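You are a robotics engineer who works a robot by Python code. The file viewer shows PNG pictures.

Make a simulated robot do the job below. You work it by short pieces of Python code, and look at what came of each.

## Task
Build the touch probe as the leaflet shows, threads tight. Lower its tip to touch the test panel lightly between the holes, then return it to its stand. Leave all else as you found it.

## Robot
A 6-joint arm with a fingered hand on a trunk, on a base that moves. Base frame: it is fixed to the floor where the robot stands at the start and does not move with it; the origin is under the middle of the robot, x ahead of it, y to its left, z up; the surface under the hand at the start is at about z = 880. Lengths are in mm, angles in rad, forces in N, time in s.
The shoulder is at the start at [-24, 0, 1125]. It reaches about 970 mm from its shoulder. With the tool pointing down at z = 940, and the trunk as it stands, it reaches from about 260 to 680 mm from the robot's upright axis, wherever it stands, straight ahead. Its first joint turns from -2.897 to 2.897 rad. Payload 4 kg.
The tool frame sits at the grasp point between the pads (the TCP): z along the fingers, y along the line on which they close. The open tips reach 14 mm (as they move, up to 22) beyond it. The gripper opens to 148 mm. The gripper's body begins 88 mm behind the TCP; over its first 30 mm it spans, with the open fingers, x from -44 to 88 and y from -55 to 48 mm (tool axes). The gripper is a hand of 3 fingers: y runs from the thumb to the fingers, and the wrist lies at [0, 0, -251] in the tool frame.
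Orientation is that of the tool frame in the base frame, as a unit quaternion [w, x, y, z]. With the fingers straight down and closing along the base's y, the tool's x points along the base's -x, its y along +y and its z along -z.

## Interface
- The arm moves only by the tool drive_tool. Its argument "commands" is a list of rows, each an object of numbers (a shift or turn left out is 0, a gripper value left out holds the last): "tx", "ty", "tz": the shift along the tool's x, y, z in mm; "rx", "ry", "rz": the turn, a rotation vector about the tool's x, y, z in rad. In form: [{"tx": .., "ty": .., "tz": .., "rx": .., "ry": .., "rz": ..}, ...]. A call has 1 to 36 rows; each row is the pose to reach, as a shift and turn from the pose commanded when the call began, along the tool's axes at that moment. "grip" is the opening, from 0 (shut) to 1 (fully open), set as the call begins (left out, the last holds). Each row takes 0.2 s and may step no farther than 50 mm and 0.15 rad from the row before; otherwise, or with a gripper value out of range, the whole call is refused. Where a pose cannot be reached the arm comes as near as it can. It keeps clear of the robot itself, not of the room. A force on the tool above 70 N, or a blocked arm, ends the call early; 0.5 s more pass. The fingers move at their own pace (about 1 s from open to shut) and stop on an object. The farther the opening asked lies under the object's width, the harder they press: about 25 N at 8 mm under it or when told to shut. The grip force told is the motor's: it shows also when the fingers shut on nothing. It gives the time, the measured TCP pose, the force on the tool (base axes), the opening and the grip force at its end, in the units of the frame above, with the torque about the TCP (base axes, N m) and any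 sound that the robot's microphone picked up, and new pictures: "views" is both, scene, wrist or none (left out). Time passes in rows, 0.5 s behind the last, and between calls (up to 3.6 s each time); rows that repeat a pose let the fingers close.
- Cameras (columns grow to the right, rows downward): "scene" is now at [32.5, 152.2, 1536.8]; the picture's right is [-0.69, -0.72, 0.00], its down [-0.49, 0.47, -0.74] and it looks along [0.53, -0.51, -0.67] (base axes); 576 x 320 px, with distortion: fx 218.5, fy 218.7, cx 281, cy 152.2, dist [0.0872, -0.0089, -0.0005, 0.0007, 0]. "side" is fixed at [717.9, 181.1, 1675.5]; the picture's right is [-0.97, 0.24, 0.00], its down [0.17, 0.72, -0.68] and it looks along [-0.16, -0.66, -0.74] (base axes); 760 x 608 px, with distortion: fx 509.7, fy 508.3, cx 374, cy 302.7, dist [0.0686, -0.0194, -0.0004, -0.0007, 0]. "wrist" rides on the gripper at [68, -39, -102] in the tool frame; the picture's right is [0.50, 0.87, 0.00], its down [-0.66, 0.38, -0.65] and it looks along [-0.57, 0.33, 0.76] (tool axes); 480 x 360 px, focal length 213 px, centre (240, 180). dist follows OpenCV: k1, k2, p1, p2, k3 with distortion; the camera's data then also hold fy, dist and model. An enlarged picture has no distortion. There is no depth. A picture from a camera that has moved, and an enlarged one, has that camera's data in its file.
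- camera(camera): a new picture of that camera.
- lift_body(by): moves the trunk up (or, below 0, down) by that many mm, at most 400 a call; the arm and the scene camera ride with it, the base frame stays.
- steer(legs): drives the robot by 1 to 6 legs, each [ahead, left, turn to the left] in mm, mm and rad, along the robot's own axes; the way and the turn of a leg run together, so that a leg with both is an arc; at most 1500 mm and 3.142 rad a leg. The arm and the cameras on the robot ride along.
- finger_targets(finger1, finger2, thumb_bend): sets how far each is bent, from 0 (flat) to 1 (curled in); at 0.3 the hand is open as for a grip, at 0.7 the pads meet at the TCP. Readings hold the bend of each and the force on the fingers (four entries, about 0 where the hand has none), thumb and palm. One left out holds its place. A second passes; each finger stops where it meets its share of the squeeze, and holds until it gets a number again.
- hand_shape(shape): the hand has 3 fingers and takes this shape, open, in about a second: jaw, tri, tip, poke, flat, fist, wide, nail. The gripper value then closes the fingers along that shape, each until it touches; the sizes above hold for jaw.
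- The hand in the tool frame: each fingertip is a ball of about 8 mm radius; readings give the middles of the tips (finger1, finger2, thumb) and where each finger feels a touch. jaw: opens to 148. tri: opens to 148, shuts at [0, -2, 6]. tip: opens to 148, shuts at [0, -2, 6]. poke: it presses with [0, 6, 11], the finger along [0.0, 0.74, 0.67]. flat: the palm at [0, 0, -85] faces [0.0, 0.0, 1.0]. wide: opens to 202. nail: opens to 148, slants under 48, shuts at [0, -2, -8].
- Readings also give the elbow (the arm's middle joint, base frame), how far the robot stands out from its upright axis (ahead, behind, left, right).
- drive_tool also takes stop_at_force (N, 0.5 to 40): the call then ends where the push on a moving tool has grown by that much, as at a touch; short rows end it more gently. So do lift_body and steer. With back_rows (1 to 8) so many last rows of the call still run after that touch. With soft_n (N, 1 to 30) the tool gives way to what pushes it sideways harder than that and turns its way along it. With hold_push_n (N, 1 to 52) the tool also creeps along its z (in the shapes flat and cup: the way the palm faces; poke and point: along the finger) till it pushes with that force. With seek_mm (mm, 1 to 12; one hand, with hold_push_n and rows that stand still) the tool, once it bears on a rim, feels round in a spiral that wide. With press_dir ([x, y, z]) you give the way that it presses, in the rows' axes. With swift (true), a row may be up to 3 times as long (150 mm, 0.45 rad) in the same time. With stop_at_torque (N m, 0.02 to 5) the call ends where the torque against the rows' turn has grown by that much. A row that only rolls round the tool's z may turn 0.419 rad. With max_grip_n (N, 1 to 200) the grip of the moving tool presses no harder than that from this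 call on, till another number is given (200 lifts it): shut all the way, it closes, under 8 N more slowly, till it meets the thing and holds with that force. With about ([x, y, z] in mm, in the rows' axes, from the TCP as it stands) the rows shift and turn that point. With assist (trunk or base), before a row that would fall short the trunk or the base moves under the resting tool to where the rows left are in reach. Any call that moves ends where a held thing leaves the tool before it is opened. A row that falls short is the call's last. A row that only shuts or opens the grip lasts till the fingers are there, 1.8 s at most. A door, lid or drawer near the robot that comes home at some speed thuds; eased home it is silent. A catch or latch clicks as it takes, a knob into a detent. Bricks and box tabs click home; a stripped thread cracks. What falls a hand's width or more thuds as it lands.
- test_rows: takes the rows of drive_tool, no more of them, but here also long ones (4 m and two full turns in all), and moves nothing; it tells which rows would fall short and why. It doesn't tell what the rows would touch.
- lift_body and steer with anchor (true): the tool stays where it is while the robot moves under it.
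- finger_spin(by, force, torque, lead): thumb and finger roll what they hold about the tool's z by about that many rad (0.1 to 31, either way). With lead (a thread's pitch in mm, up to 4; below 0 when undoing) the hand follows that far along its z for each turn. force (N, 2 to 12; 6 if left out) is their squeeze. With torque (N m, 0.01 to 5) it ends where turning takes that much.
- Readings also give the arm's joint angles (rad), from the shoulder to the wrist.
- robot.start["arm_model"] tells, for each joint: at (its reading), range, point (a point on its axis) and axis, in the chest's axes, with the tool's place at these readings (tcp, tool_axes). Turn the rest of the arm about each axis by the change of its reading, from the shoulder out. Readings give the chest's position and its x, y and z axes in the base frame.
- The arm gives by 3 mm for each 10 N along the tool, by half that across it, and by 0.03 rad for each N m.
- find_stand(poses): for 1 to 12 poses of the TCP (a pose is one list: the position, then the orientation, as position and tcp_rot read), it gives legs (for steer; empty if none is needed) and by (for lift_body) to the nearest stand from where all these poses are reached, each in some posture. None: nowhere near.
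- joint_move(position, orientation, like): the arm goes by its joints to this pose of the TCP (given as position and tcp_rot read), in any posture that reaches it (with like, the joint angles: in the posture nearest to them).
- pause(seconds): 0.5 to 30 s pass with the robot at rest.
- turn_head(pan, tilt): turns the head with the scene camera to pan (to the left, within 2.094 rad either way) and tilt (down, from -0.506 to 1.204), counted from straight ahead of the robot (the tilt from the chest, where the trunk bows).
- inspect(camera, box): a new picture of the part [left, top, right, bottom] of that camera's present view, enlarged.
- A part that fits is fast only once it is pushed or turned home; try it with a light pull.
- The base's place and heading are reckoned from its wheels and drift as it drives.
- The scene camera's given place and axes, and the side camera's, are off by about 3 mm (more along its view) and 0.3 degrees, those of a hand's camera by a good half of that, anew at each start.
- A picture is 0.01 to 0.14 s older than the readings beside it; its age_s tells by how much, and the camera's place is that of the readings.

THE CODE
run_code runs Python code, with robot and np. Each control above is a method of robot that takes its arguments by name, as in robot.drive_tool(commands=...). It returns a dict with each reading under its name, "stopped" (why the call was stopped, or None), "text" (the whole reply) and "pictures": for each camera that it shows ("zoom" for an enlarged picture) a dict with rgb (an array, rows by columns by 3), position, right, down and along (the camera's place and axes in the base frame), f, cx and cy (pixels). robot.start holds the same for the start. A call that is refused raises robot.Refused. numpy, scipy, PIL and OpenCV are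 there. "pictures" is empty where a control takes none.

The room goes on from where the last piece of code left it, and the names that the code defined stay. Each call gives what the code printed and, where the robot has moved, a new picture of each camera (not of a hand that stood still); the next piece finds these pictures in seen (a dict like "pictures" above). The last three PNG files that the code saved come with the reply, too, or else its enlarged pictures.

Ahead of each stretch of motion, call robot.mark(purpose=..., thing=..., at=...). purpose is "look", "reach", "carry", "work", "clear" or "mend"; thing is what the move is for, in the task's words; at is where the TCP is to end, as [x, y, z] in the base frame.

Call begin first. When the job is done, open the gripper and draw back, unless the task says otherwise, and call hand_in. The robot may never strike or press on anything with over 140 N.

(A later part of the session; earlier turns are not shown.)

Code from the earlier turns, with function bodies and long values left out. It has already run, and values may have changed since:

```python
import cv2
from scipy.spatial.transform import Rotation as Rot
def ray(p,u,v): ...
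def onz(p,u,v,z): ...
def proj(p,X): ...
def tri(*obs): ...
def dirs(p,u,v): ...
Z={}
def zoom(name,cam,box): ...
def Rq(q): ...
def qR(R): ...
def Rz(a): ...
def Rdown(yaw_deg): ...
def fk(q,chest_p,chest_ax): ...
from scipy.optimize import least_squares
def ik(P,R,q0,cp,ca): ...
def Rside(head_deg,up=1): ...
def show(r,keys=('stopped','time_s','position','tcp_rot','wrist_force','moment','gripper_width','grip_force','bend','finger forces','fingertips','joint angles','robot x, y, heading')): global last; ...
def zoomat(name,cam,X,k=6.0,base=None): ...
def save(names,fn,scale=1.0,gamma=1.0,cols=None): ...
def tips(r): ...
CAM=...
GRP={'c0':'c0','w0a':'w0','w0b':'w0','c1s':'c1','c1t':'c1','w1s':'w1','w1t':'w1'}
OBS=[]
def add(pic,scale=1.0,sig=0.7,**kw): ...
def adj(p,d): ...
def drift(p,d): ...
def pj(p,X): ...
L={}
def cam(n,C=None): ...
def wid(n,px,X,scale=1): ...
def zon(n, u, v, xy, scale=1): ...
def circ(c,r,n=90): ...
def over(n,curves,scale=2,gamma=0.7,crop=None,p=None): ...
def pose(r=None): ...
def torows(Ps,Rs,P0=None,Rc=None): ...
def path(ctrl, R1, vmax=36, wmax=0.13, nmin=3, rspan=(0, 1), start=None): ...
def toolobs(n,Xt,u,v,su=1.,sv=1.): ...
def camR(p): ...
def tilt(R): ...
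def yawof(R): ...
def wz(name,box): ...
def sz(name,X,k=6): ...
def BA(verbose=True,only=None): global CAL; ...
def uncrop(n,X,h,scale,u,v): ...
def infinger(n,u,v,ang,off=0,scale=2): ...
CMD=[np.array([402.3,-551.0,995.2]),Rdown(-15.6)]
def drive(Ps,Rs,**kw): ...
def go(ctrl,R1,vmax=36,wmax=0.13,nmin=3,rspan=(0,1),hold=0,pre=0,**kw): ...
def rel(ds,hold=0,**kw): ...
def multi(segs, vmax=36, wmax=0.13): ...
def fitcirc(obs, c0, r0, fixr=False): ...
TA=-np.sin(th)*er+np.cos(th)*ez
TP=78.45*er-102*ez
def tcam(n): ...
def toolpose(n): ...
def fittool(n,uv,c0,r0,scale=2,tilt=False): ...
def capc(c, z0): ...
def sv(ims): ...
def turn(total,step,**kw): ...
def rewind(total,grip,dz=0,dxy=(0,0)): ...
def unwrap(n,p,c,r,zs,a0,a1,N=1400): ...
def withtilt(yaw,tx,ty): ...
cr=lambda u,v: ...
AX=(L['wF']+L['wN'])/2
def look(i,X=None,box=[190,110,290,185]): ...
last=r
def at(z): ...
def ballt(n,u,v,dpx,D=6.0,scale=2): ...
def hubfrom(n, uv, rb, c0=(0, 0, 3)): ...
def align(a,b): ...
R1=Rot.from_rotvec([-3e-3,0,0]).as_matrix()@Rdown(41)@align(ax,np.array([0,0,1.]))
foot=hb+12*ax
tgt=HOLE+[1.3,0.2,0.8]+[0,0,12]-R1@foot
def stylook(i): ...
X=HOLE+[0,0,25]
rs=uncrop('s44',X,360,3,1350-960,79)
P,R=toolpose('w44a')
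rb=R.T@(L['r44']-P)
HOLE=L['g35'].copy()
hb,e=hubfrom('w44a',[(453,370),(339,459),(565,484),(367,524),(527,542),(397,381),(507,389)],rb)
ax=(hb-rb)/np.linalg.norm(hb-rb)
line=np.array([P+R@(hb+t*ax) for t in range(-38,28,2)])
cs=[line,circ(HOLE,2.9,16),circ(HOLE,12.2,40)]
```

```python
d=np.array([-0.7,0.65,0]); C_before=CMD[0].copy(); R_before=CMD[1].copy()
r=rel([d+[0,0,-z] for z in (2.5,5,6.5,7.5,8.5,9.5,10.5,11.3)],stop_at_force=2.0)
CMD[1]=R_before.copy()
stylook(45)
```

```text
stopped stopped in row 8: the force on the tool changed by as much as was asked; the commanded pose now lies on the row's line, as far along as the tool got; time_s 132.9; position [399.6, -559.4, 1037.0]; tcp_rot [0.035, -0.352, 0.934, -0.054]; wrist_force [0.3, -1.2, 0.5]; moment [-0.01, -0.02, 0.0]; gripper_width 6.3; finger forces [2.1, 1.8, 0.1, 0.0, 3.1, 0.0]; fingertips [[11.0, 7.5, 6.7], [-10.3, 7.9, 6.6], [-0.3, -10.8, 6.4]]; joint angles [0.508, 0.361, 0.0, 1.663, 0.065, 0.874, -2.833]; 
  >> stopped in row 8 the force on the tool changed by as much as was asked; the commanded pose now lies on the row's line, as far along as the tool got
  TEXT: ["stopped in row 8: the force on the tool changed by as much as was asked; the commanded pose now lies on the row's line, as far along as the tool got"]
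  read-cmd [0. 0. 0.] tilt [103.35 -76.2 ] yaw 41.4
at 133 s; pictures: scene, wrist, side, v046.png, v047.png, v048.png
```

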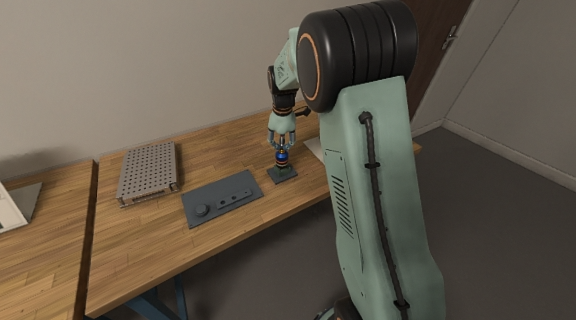

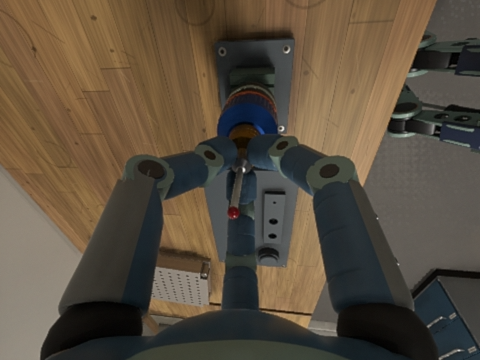

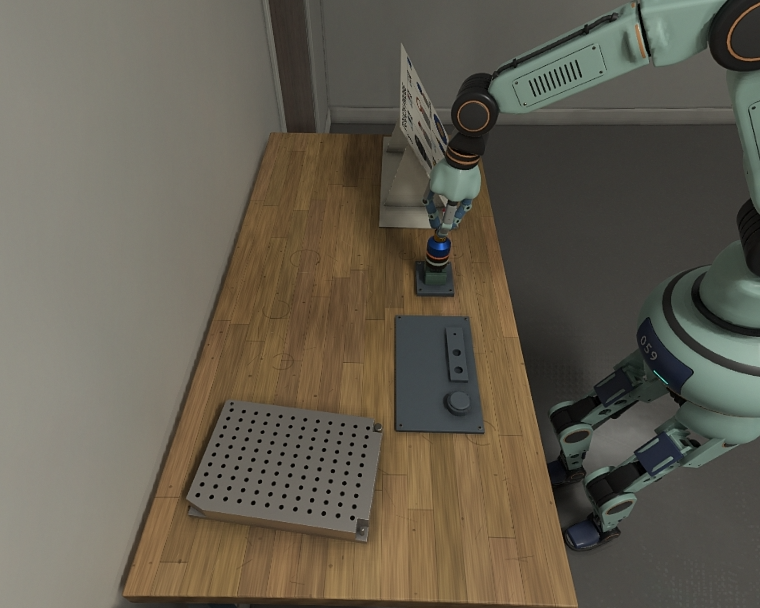

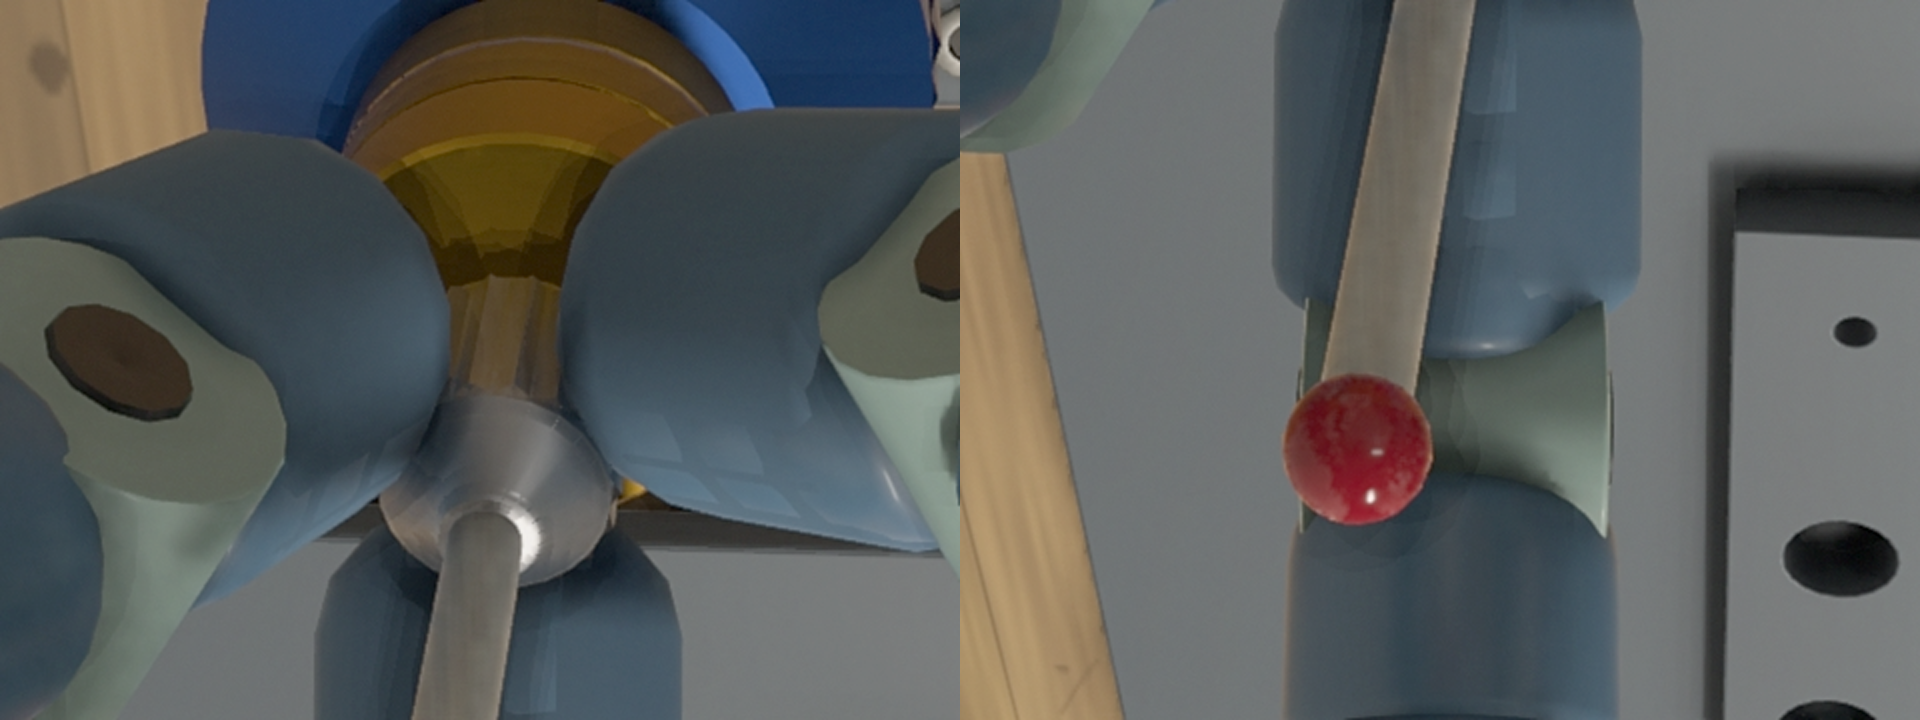

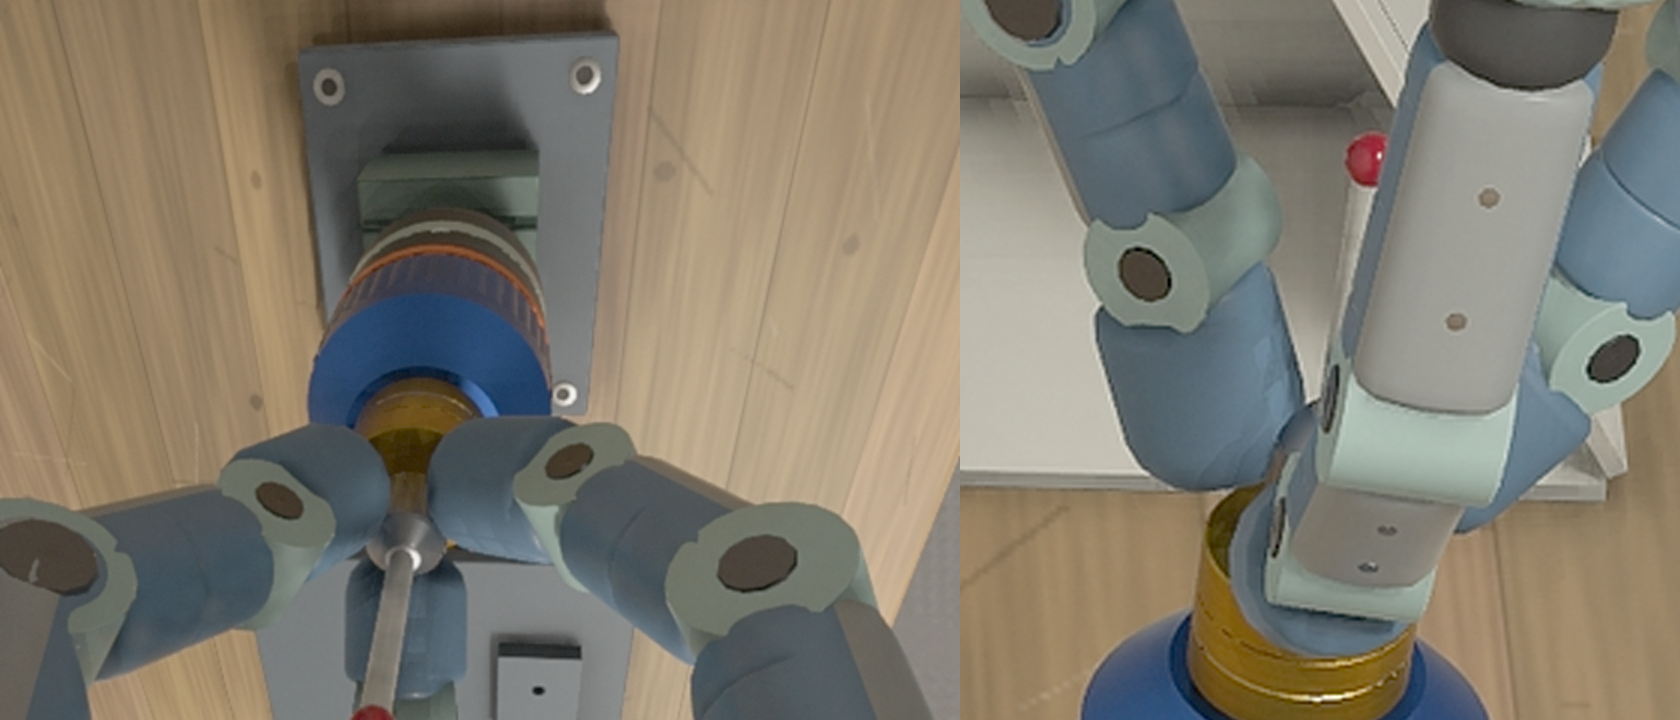

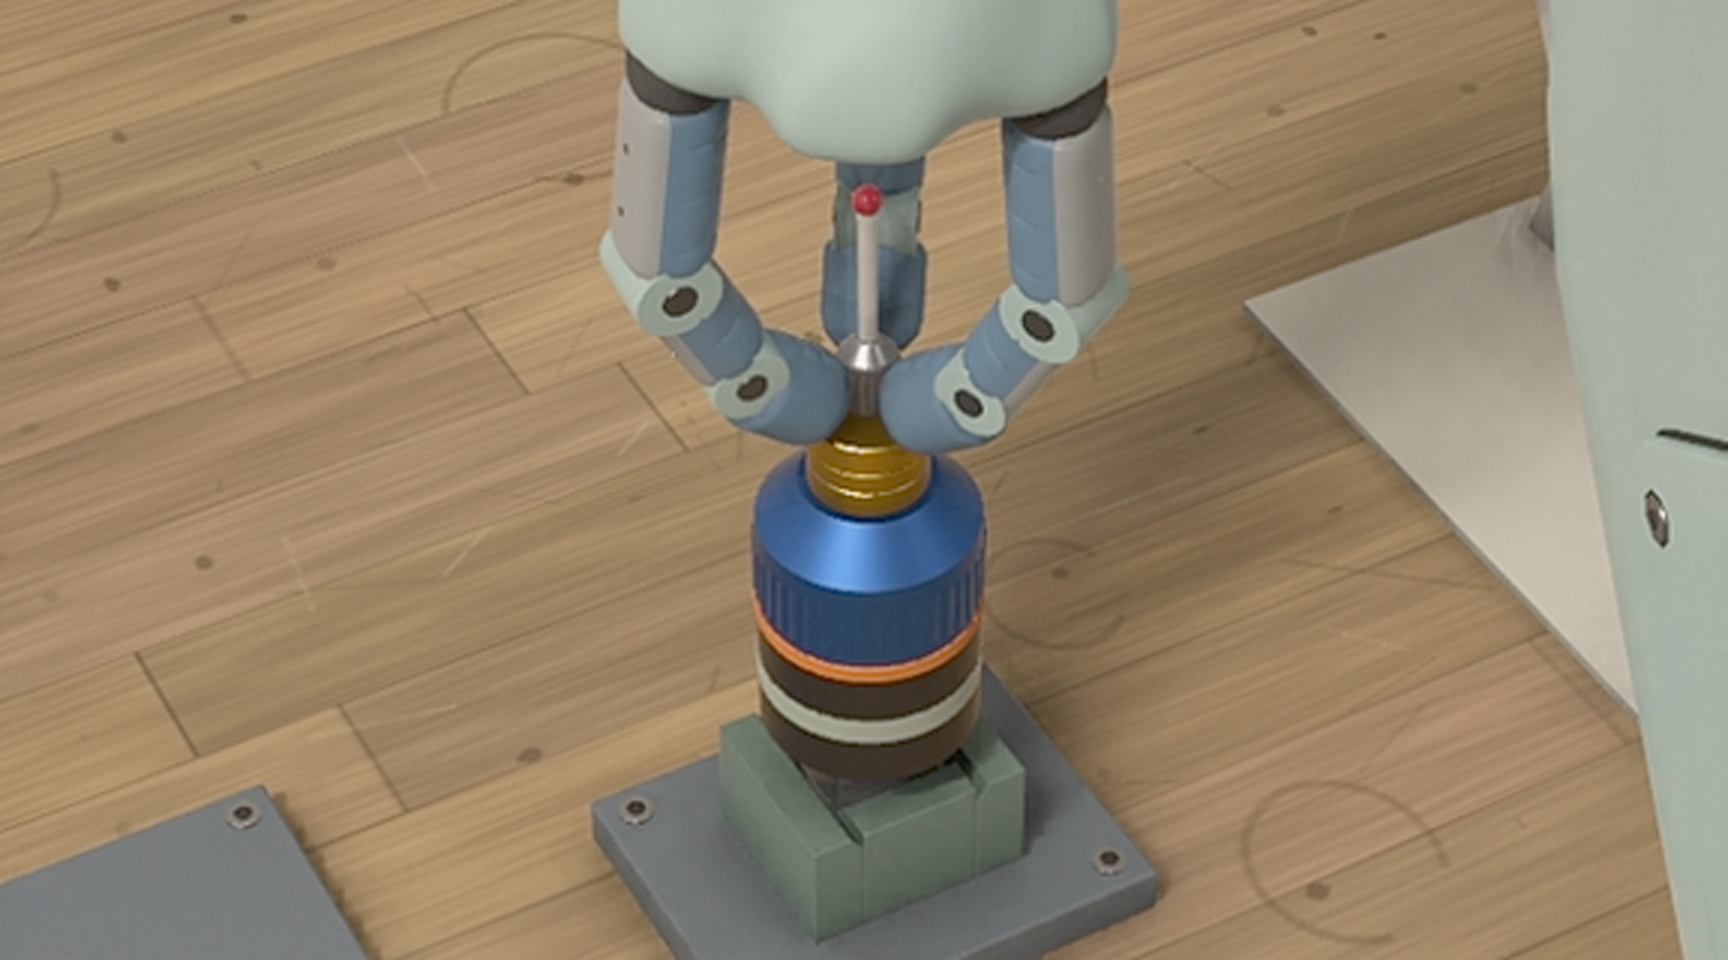

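```python
X=np.array([399.27,-560.32,1019.24])+[0,0,25]
X=HOLE+[0,0,25]
add('w45c',2,st3=(329,87),st4=(585,76),st2=(564,394))
add('w45b',2,sig=1.2,r45=(398,449),h2=(880,558)); add('s45',1,r45=uncrop('s45',X,360,3,1373-960,159))
add('c45',3,sig=0.5,scr3=(243,814),st1=(636,809),st4=(1108,859),r45=(867,200))
BA(False); P,R=toolpose('w45a'); rb=R.T@(L['r45']-P)
hb,e=hubfrom('w45a',[(500,399),(383,488),(613,510),(412,553),(575,570),(445,409),(555,417)],rb); ax=(hb-rb)/np.linalg.norm(hb-rb)
print('tool',P,'ruby',L['r45'],rb,'hub',P+R@hb,hb,e,'axis',R@ax,'foot',P+R@(hb+12*ax),'hole',L['g35'])
```

```text
rms 0.38 []
tool [ 397.88 -559.04 1037.17] ruby [ 397.03 -558.06 1072.79] [ -1.04  -3.15 -35.49] hub [ 397.6  -558.08 1034.35] [-0.35  1.25  2.69] 0.08467986286668 axis [ 0.01 -0.   -1.  ] foot [ 397.78 -558.08 1022.35] hole [ 399.25 -560.27 1019.24]
at 133 s; pictures: none, as the robot has not moved
```

```python
CMD[0]=C_before+[-0.7,0.65,-9.8]; CMD[1]=R_before.copy()
Qv=Rot.from_matrix(Rdown(41).T@CMD[1]).as_rotvec(); print(Qv)
c0_=np.array([-0.25,1.6,6.5]); W0=CMD[0]+CMD[1]@c0_
Ps=[];Rs=[]
ths=np.r_[0.05,0.16,0.16+0.14*np.arange(1,9)]; ths=np.r_[ths,ths[-1]+0.135*np.arange(1,9)]
for k,t in enumerate(ths):
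    s=1.0 if k<10 else 1-(k-9)/8
    R=Rz(-t)@Rdown(41)@Rot.from_rotvec(Qv*s).as_matrix()
    c=np.r_[c0_[:2]*s,6.5]; W=W0+min(1,(k+1)/8)*np.array([1.3,-2.0,0])+[0,0,-min(1,(k+1)/3)*1.0-0.12*t]
    Ps.append(W-R@c); Rs.append(R)
robot.mark(purpose='work',thing='stylus',at=Ps[-1].tolist())
r=drive(Ps,Rs)
stylook(46)
```

```text
[ 0.12 -0.03 -0.  ]
stopped None; time_s 137.2; position [399.0, -558.5, 1033.3]; tcp_rot [0.002, 0.731, 0.683, 0.0]; wrist_force [0.4, 0.5, -1.3]; moment [-0.02, 0.04, 0.01]; gripper_width 6.3; finger forces [2.6, 2.2, 0.0, 0.0, 2.5, 0.0]; fingertips [[8.8, 6.7, 5.1], [-11.6, 4.4, 5.1], [-0.1, -13.3, 6.1]]; joint angles [0.515, 0.442, 0.0, 1.531, 0.073, 1.051, -0.48]; 
  read-cmd [-0.26  1.47 -3.46] tilt [ 2.73 -2.92] yaw -93.9
at 137 s; pictures: scene, wrist, side, v049.png, v050.png, v051.png
```

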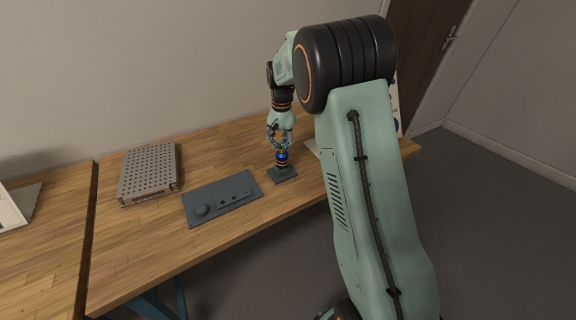

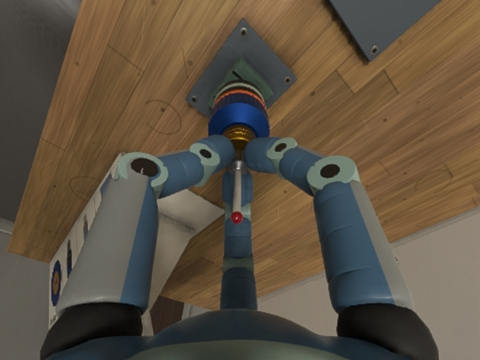

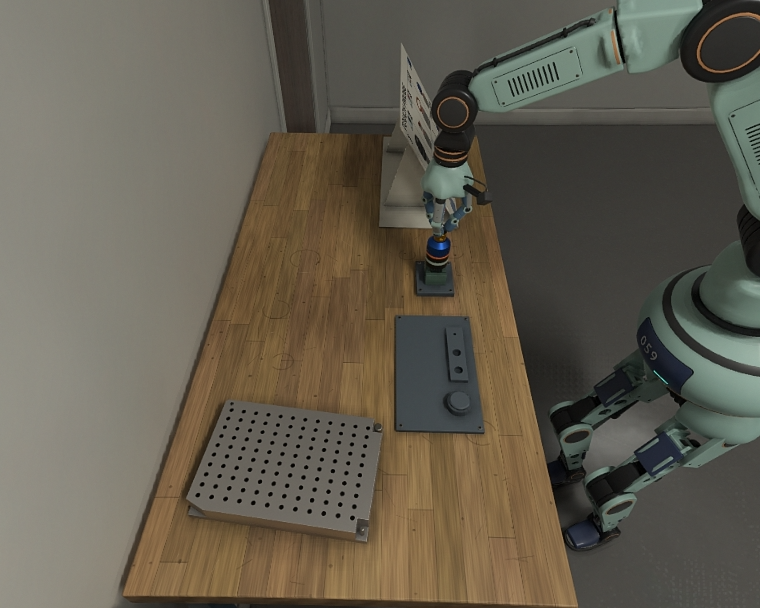

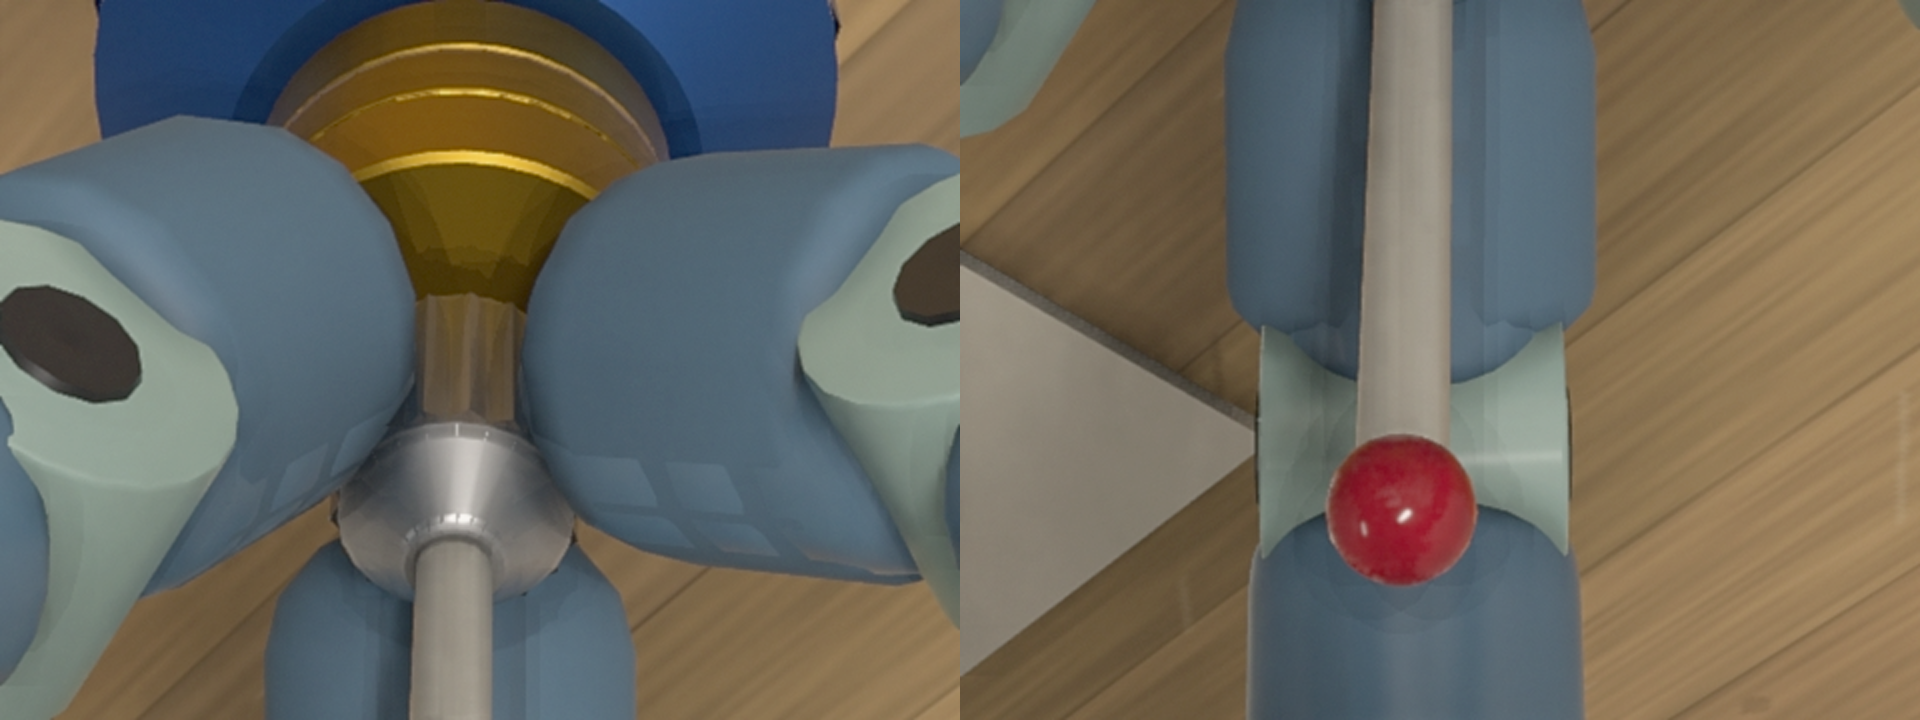

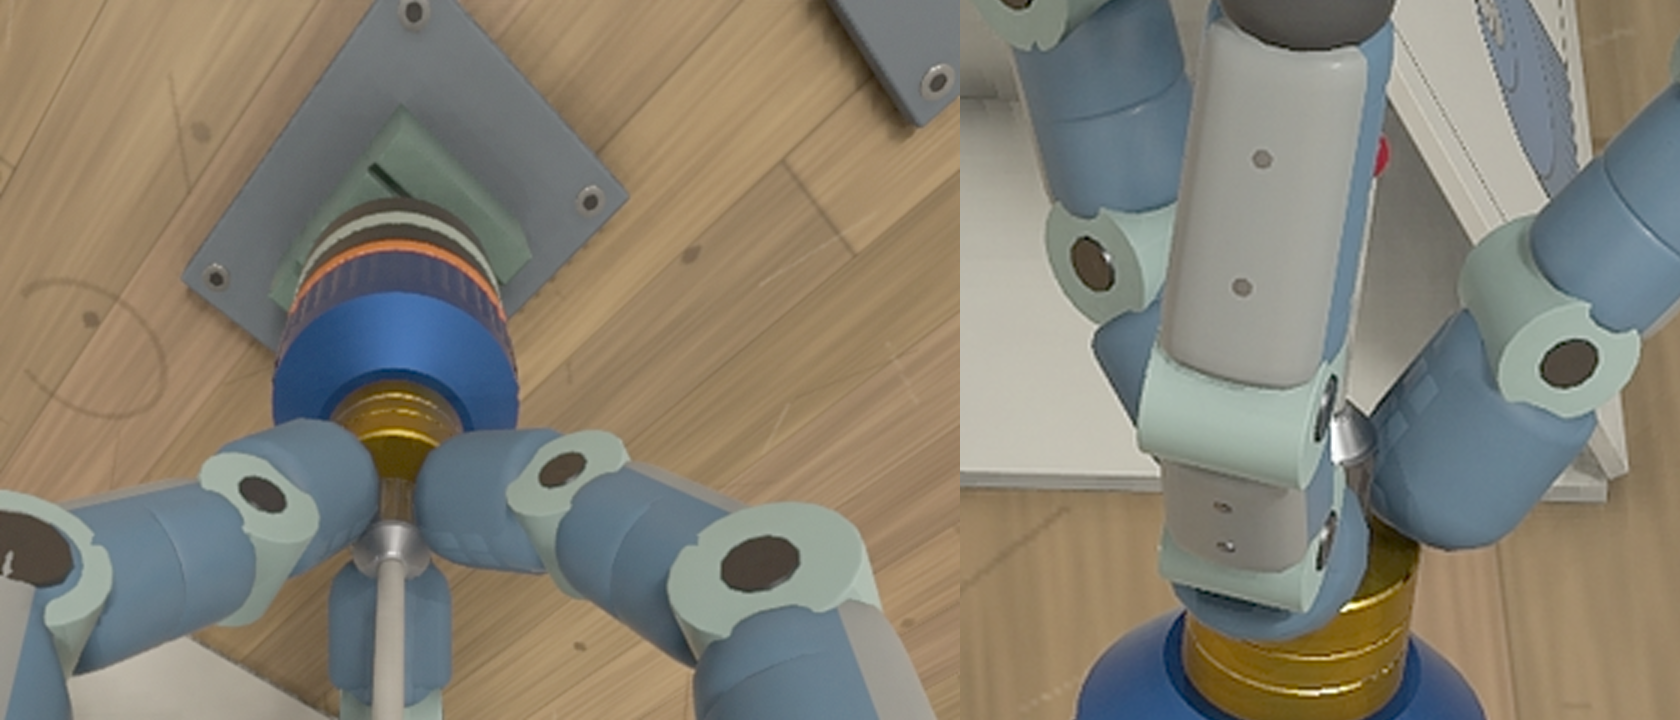

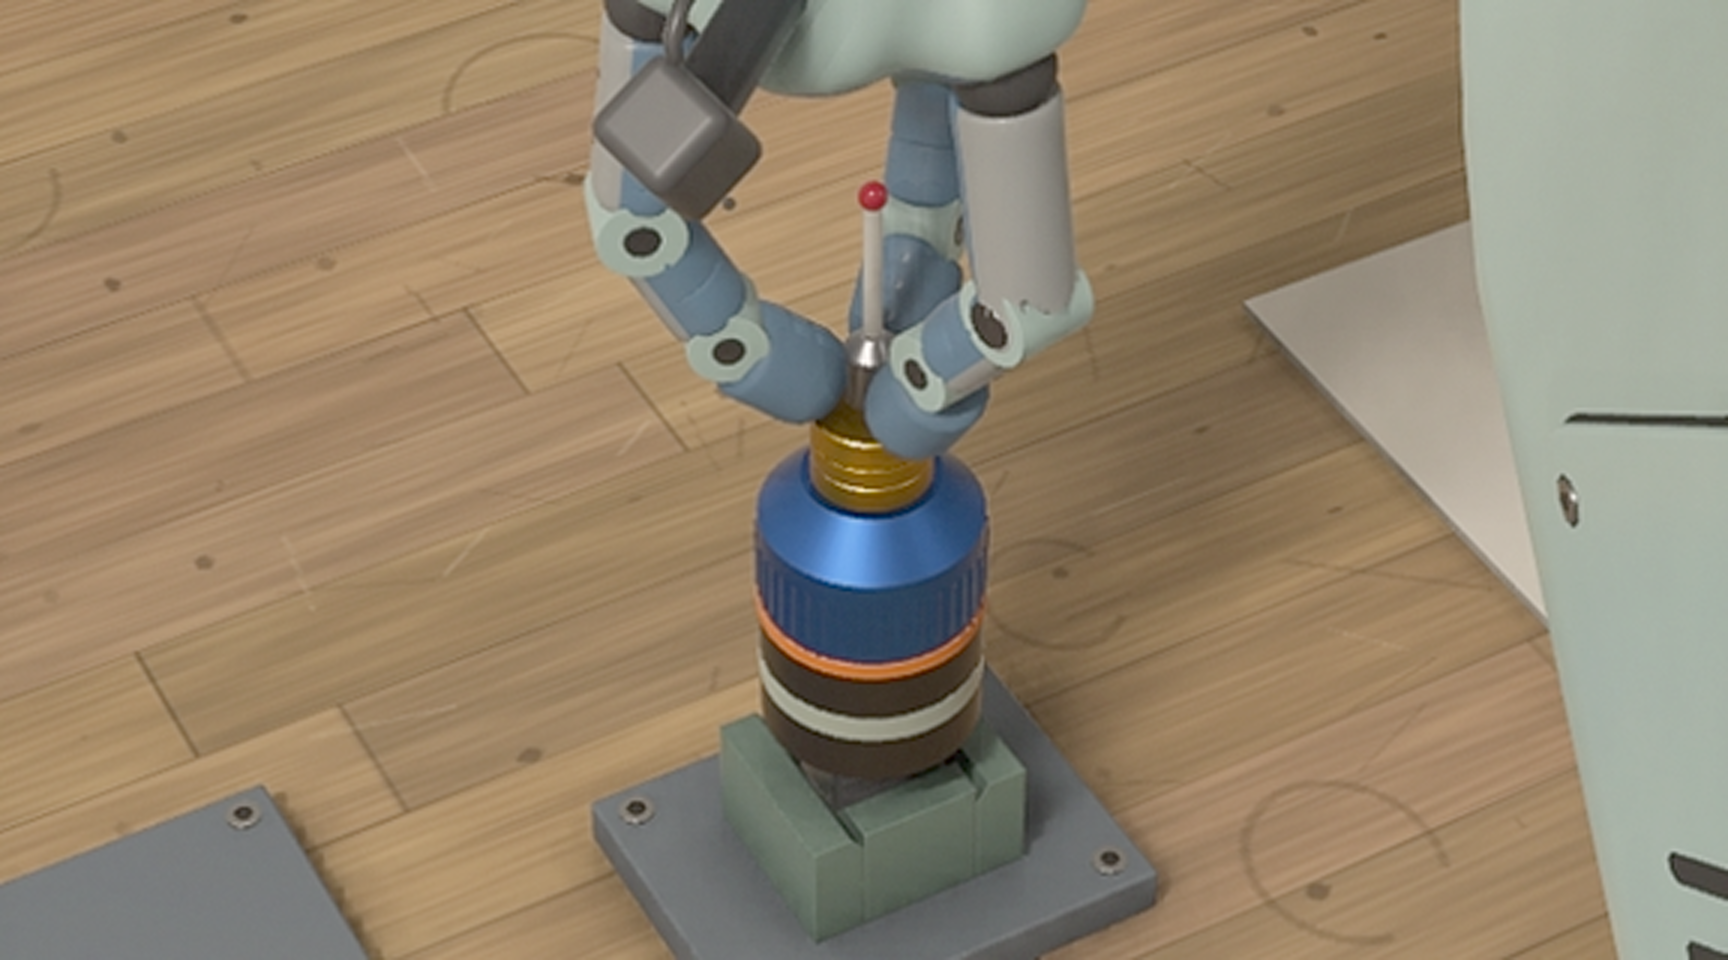

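```python
add('w46c',2,st4=(216,277),st2=(414,11),st1=(590,201),scr4=(937,81))
add('w46b',2,sig=1.2,r46=(441,510))
add('c46',3,sig=0.5,scr3=(243,814),st1=(636,809),st4=(1108,859),r46=(873,196))
BA(False); P,R=toolpose('w46a'); rb=R.T@(L['r46']-P)
hb,e=hubfrom('w46a',[(457,422),(338,512),(575,517),(372,575),(542,578),(400,434),(515,436)],rb); ax=(hb-rb)/np.linalg.norm(hb-rb)
print('tool',P,'ruby',L['r46'],rb,'hub',P+R@hb,hb,e,'axis',R@ax,'foot',P+R@(hb+12*ax),'hole',L['g35'])
X=HOLE+[0,0,25]
cr=lambda u,v: np.array(uncrop('s46',X,360,3,u-960,v))
m=fitcirc([('w46a',[np.array(a)/2 for a in[(462,149),(370,170),(580,187)]]),('s46',[cr(1414,560),cr(1370,604)]),('c46',[np.array(a)/3 for a in[(811,430),(860,455)]])],HOLE-[0,0,.5],12.35,True); print(m)
line=np.array([P+R@(hb+t*ax) for t in range(-38,16,2)]); cs=[line,circ(m[0][:3],12.35,40),circ(P+R@(hb+12*ax),6,24)]
sv([over('w46a',cs,2,0.7),over('c46',cs,8,0.6,(HOLE+[0,0,25],400)),over('s46',cs,4,0.6,(HOLE+[0,0,25],400))])
```

```text
rms 13.01 [(('c0', 'scr1'), array([ 3.5, -1.8])), (('c0', 'scr4'), array([ -6.2, -14.3])), (('c0', 'st1'), array([1.2, 6.4])), (('c0', 'st2'), array([2.9, 4.8])), (('c19', 'scr3'), array([-3.5, -5.1])), (('c19', 'st1'), array([1.1, 4.7])), (('c19', 'st2'), array([3.5, 2.8])), (('c1s', 'st1'), array([1.4, 5.6])), (('c1s', 'st2'), array([4.5, 3.6])), (('c1s', 'st4'), array([1.9, 1.2])), (('c1s', 'wF'), array([2.9, 3.9])), (('c1t', 'scr2'), array([-1.4,  2.2])), (('c1t', 'scr3'), array([-2.4,  0.1])), (('c1t', 'scr4'), array([ -5.7, -21.7])), (('c1t', 'st1'), array([0.7, 5.5])), (('c2', 'scr3'), array([1.5, 4.6])), (('c2', 'cap'), array([1.1, 2.7])), (('c2', 'ruby'), array([1.6, 4.9])), (('c2', 'scr4'), array([ -4.5, -16.9])), (('c2', 'h2'), array([0.1, 2.2])), (('c2', 'b2'), array([0.1, 2. ])), (('c32',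 'scr3'), array([-2.9, -5.2])), (('c32', 'st1'), array([0.3, 4.8])), (('c32', 'st2'), array([3.8, 2.5])), (('c44', 'scr3'), array([-2.1, -4.7])), (('c44', 'st1'), array([1.9, 5.4])), (('c44', 'st4'), array([ 2.6, -0.7])), (('c45', 'scr3'), array([-2.2, -4.8])), (('c45', 'st1'), array([1.6, 5.3])), (('c45', 'st4'), array([ 2.7, -0.9])), (('c45', 'r45'), array([-2.1,  0.3])), (('c46', 'scr3'), array([-3.4, -5.3])), (('c46', 'st1'), array([0.7, 3.7])), (('c46', 'st4'), array([ 2.4, -3.7])), (('c46', 'r46'), array([0.4, 5.2])), (('s0', 'gold'), array([2.6, 0. ])), (('s0', 'b2'), array([-0.6, -2.1])), (('s0', 'ruby'), array([-1.8,  2.2])), (('s0', 'scr1'), array([ 3.8, -0.2])), (('s0', 'scr2'), array([1.3, 2.2])), (('s0', 'scr3'), array([-0.9, -3.9])), (('s0', 'scr4'), array([-21.6,  -9.3])), (('s1', 'st1'), array([5.1, 3.1])), (('s1', 'st2'), array([7.3, 3.1])), (('s1s', 'st3'), array([-5. , -1.9])), (('s1s', 'st1'), array([6.1, 2.8])), (('s1s', 'st2'), array([7.8, 1.5])), (('s36', 'g35'), array([-2.6, -0. ])), (('s43', 'r43'), array([-7.7, -0.5])), (('s5', 'st3'), array([-5.1, -2.3])), (('s9', 'nub9'), array([2.3, 1.8])), (('w0a', 'scr1'), array([-1.9,  1.3])), (('w11a', 'scr3'), array([ 6.1, -1.4])), (('w11b', 'ruby'), array([-5.4,  4.5])), (('w11b', 'h1'), array([0.9, 1.9])), (('w11b', 'gold'), array([-0.3, -2.6])), (('w14a', 'scr3'), array([ 6.6, -3.6])), (('w14b', 'st4'), array([ 0.2, -4.1])), (('w14b', 'st2'), array([ 5.9, -8.2])), (('w14b', 'st3'), array([ 2.4, -2. ])), (('w14b', 'scr4'), array([-13.4,  21.2])), (('w17b', 'scr4'), array([-1.8, -0.7])), (('w19b', 'st3'), array([ 2.1, -1.7])), (('w19b', 'st4'), array([ 5.8, -2. ])), (('w19b', 'scr3'), array([2.7, 2. ])), (('w19b', 'scr4'), array([-15.8,   3.1])), (('w1s', 'st2'), array([ 3.3, -6.7])), (('w1s', 'st1'), array([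 8.8, -5. ])), (('w1s', 'st3'), array([-1.8,  3.7])), (('w1t', 'scr3'), array([0.8, 2. ])), (('w1t', 'cap'), array([-1. ,  3.6])), (('w1t', 'b2'), array([-1.4,  1.9])), (('w1t', 'b1'), array([-1.8,  0.7])), (('w1t', 'ruby'), array([-4. ,  2.3])), (('w1t', 'h2'), array([-2.1,  2. ])), (('w1t', 'h1'), array([-2.8,  1.3])), (('w1t', 'scr1'), array([-3.7,  0.1])), (('w29a', 'gold'), array([0.9, 2.9])), (('w2a', 'h2'), array([ 2.3, -0.1])), (('w2b', 'scr2'), array([-2. , -0.8])), (('w32a', 'scr4'), array([-11.,   3.])), (('w32b', 'st3'), array([ 5.5, -0.5])), (('w32b', 'st4'), array([ 8.5, -3.8])), (('w32b', 'scr4'), array([-7.7,  2.1])), (('w35a', 'g35'), array([ 2.1, -0.2])), (('w35a', 'scr4'), array([-14.2,   2.5])), (('w35b', 'st3'), array([ 4.2, -1.7])), (('w35b', 'st4'), array([ 8., -5.])), (('w35b', 'scr3'), array([7.6, 2.9])), (('w35b', 'scr4'), array([-10.7,   2. ])), (('w36a', 'ruby'), array([8.9, 3.9])), (('w36b', 'scr4'), array([-15.5,   0.5])), (('w36c', 'scr3'), array([ 1. , -5.4])), (('w43b', 'r43'), array([3.4, 0.6])), (('w43c', 'scr3'), array([ 1.8, -5.3])), (('w43c', 'scr4'), array([-11.8,  -0.1])), (('w43d', 'scr1'), array([1. , 2.8])), (('w44b', 'h2'), array([-3.3, -0.8])), (('w44b', 'h1'), array([-3.3, -0.9])), (('w44c', 'st4'), array([2.7, 0.6])), (('w44c', 'st2'), array([ 4.8, -0.7])), (('w45b', 'h2'), array([-5.5, -0.7])), (('w45c', 'st4'), array([2.7, 0.2])), (('w45c', 'st2'), array([ 3.9, -0.7])), (('w46c', 'st4'), array([53.7, 17.3])), (('w46c', 'st2'), array([71.9, 86.7])), (('w46c', 'st1'), array([20.6, 78.5])), (('w46c', 'scr4'), array([-122.3, -147.8])), (('w5b', 'wF'), array([-1. ,  2.3])), (('w5b', 'st3'), array([2.9, 0.6])), (('w5b', 'st2'), array([  7.1, -10.8])), (('w5c', 'st4'), array([ 0.9, -1.8])), (('w5c', 'st2'), array([ 6. , -8.2])),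 (('w5c', 'scr4'), array([-14.9,  27.3])), (('w5d', 'ruby'), array([-4. ,  0.4])), (('w5d', 'h1'), array([ 1.9, -3.7])), (('w5d', 'h2'), array([ 1.1, -2.1])), (('w9b', 'st4'), array([2.8, 2.8])), (('w9b', 'st3'), array([ 0.3, -1.9]))]
tool [ 376.92 -548.47 1062.64] ruby [ 359.39 -524.99 1121.45] [ 22.72 -14.26 -59.98] hub [ 366.57 -535.98 1084.7 ] [ 12.78  -8.46 -22.69] 2.428186399195567 axis [ 0.18 -0.28 -0.94] foot [ 368.77 -539.36 1073.4 ] hole [ 409.21 -569.37 1022.37]
(array([ 388.51, -557.6 , 1024.22,   12.35]), np.float64(6.007223251708737))
at 137 s; pictures: none, as the robot has not moved
```

```python
OBS[:]=[(o[0],'scr3')+o[2:] if o[:2]==('w46c','scr4') else o for o in OBS]
import io,contextlib
with contextlib.redirect_stdout(io.StringIO()): BA(False)
BA(False); P,R=toolpose('w46a'); rb=R.T@(L['r46']-P)
hb,e=hubfrom('w46a',[(457,422),(338,512),(575,517),(372,575),(542,578),(400,434),(515,436)],rb); ax=(hb-rb)/np.linalg.norm(hb-rb)
print('tool',P,'ruby',L['r46'],rb,'hub',P+R@hb,hb,e,'axis',R@ax,'foot',P+R@(hb+12*ax),'hole',L['g35'])
m=fitcirc([('w46a',[np.array(a)/2 for a in[(462,149),(370,170),(580,187)]]),('s46',[cr(1414,560),cr(1370,604)]),('c46',[np.array(a)/3 for a in[(811,430),(860,455)]])],HOLE-[0,0,.5],12.35,True); print(m)
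line=np.array([P+R@(hb+t*ax) for t in range(-38,16,2)]); cs=[line,circ(m[0][:3],12.35,40),circ(P+R@(hb+12*ax),6,24)]
sv([over('w46a',cs,2,0.7),over('c46',cs,8,0.6,(HOLE+[0,0,25],400)),over('s46',cs,4,0.6,(HOLE+[0,0,25],400))])
```

```text
rms 0.38 []
tool [ 398.95 -559.3  1034.71] ruby [ 397.85 -560.65 1071.97] [ -1.58  -0.87 -37.25] hub [ 398.33 -560.72 1033.55] [-1.45 -0.52  1.16] 0.1504495706767857 axis [ 0.01 -0.   -1.  ] foot [ 398.49 -560.74 1021.55] hole [ 399.19 -560.27 1019.23]
(array([ 398.85, -561.03, 1016.89,   12.35]), np.float64(0.9610103162583108))
at 137 s; pictures: none, as the robot has not moved
```

```python
r=turn(3.35,0.34,stop_at_torque=0.08)
def styz(i,show_=True):
    X=HOLE+[0,0,25]
    wz('w%da'%i,[200,125,280,185]); wz('w%db'%i,[200,175,280,235]); sz('s%d'%i,X)
    sc=robot.camera(camera='scene')['pictures']['scene']; zoomat('c%d'%i,'scene',AX+[0,0,20],6,sc); CAM['c%d'%i]='scene'; GRP['c%d'%i]='c%d'%i
    out={}
    for n in('w%db'%i,'s%d'%i,'c%d'%i):
        im=Z[n]['rgb'].astype(float); m=((im[...,0]>1.9*im[...,1])&(im[...,0]>1.5*im[...,2])&(im[...,0]>50)).astype(np.uint8)
        q=pj(cam(n),HOLE+[0,0,52]); yy,xx=np.mgrid[:m.shape[0],:m.shape[1]]; m&=(np.hypot(xx-q[0],yy-q[1])<(110 if n[0]=='w' else 25))
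        if m.sum()>10:
            c,rad=cv2.minEnclosingCircle(cv2.findNonZero(m)); out[n]=(round(c[0]+.5,1),round(c[1]+.5,1),round(rad,1))
    print(out)
    sv([over('w%da'%i,[],1.6,0.7),over('s%d'%i,[],3,0.6,(X,290)),over('c%d'%i,[],6,0.6,(X,290))]); return out
o=styz(47)
```

```text
stopped None; time_s 139.6; position [401.1, -558.8, 1035.0]; tcp_rot [0.001, -0.602, 0.798, 0.001]; wrist_force [-0.6, 0.3, -2.5]; moment [0.01, -0.03, 0.02]; gripper_width 6.4; finger forces [2.3, 2.1, 0.1, 0.0, 2.3, 0.0]; fingertips [[9.0, 6.6, 5.5], [-11.6, 4.4, 5.1], [-0.1, -13.3, 6.1]]; joint angles [0.518, 0.443, 0.0, 1.525, 0.079, 1.058, 2.866]; 
  turned 3.346 dz 1.7
{'w47b': (223.3, 251.2, 36.8), 's47': (381.0, 240.1, 8.8), 'c47': (287.1, 65.1, 4.7)}
at 140 s; pictures: scene, wrist, side, v054.png
```

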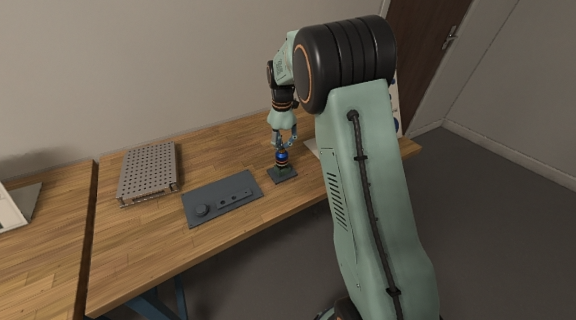

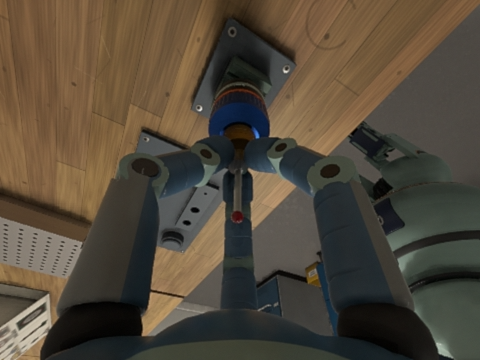

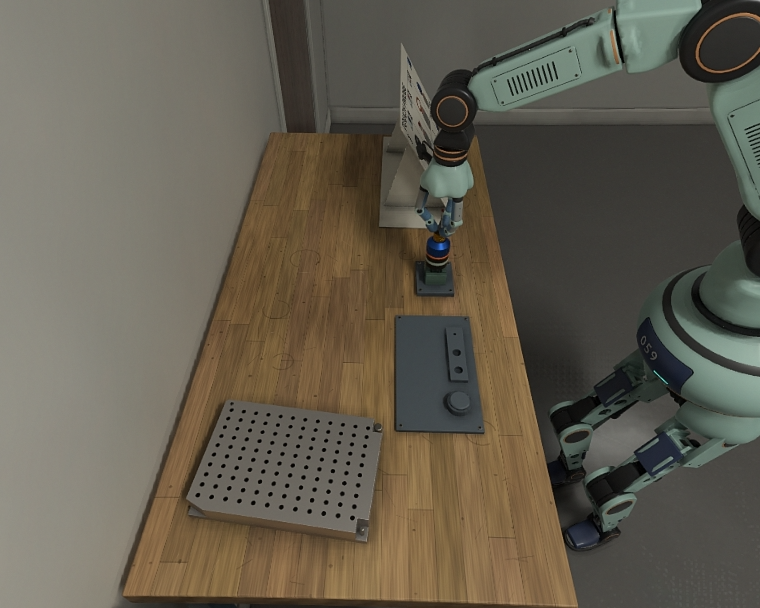

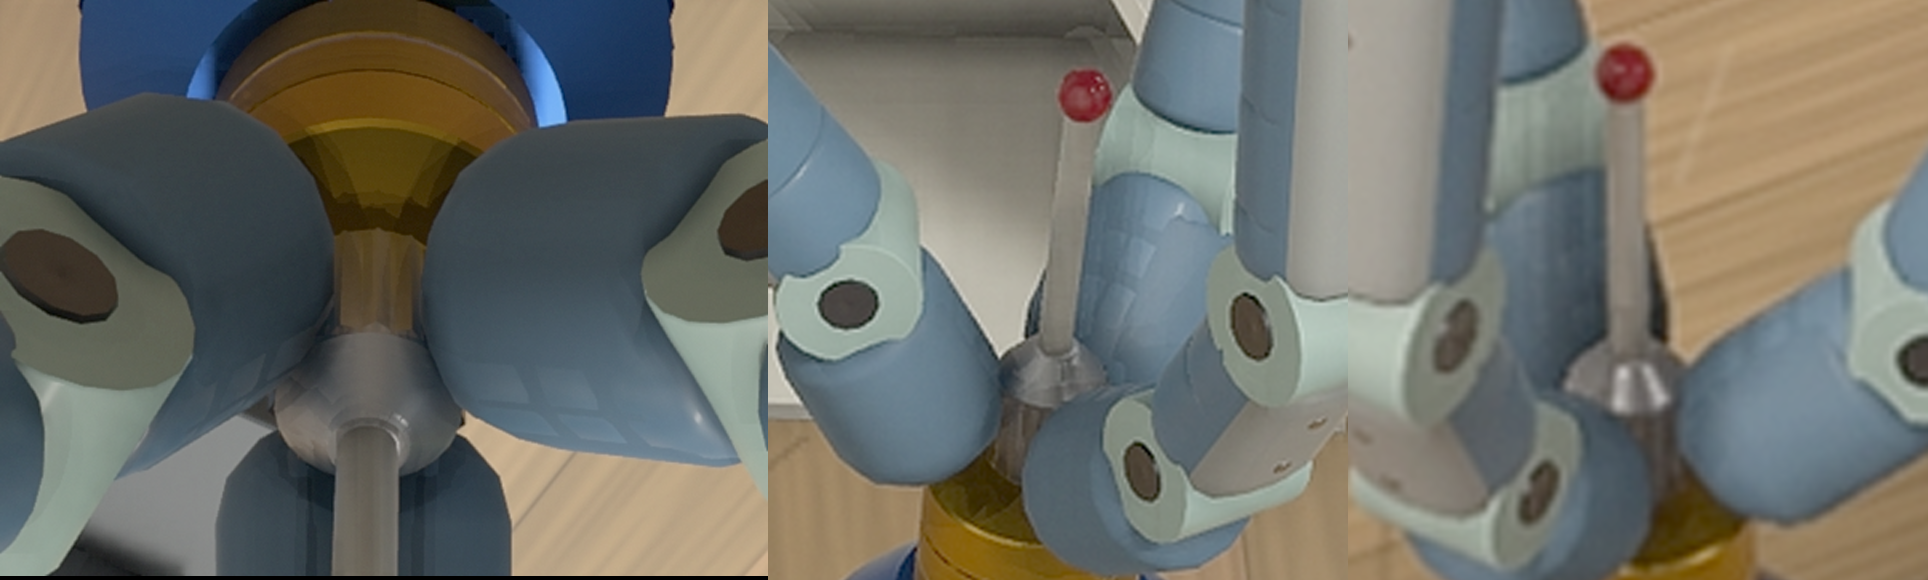

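```python
def like(n,ref):
    q=dict(cam(ref)); q.update(f=Z[n]['f'],cx=Z[n]['cx'],cy=Z[n]['cy']); return q
def rubyz(i,o):
    ob=[(cam('s%d'%i),*o['s%d'%i][:2])] if 's%d'%i in o else []
    if 'c%d'%i in o: ob.append((like('c%d'%i,'c46'),*o['c%d'%i][:2]))
    X,e=tri(*ob); print('ruby',X,e,'gap',round(X[2]-50.5-1019.23,2)); return X
rubyz(47,o)
r=rewind(5.72,0.19,dz=-0.6)
o=styz(48); print(last['bend'])
```

```text
ruby [ 399.64 -559.22 1071.76] [0.1, 0.1] gap 2.03
stopped None; time_s 144.0; position [400.9, -558.5, 1035.2]; tcp_rot [0.001, -0.356, 0.934, -0.001]; wrist_force [-0.6, 0.2, 0.2]; moment [0.0, -0.03, 0.0]; gripper_width 28.7; finger forces [0.1, 0.1, 0.1, 0.1, 0.0, 0.1]; fingertips [[19.1, 11.4, 5.9], [-19.8, 9.9, 4.9], [0.0, -21.9, 5.8]]; joint angles [0.515, 0.442, 0.0, 1.529, 0.075, 1.054, -2.852]; 
{'w48b': (228.5, 237.0, 37.8), 'c48': (289.8, 64.8, 4.7)}
[0.63, 0.63, 0.63]
at 144 s; pictures: scene, wrist, side, v055.png
```

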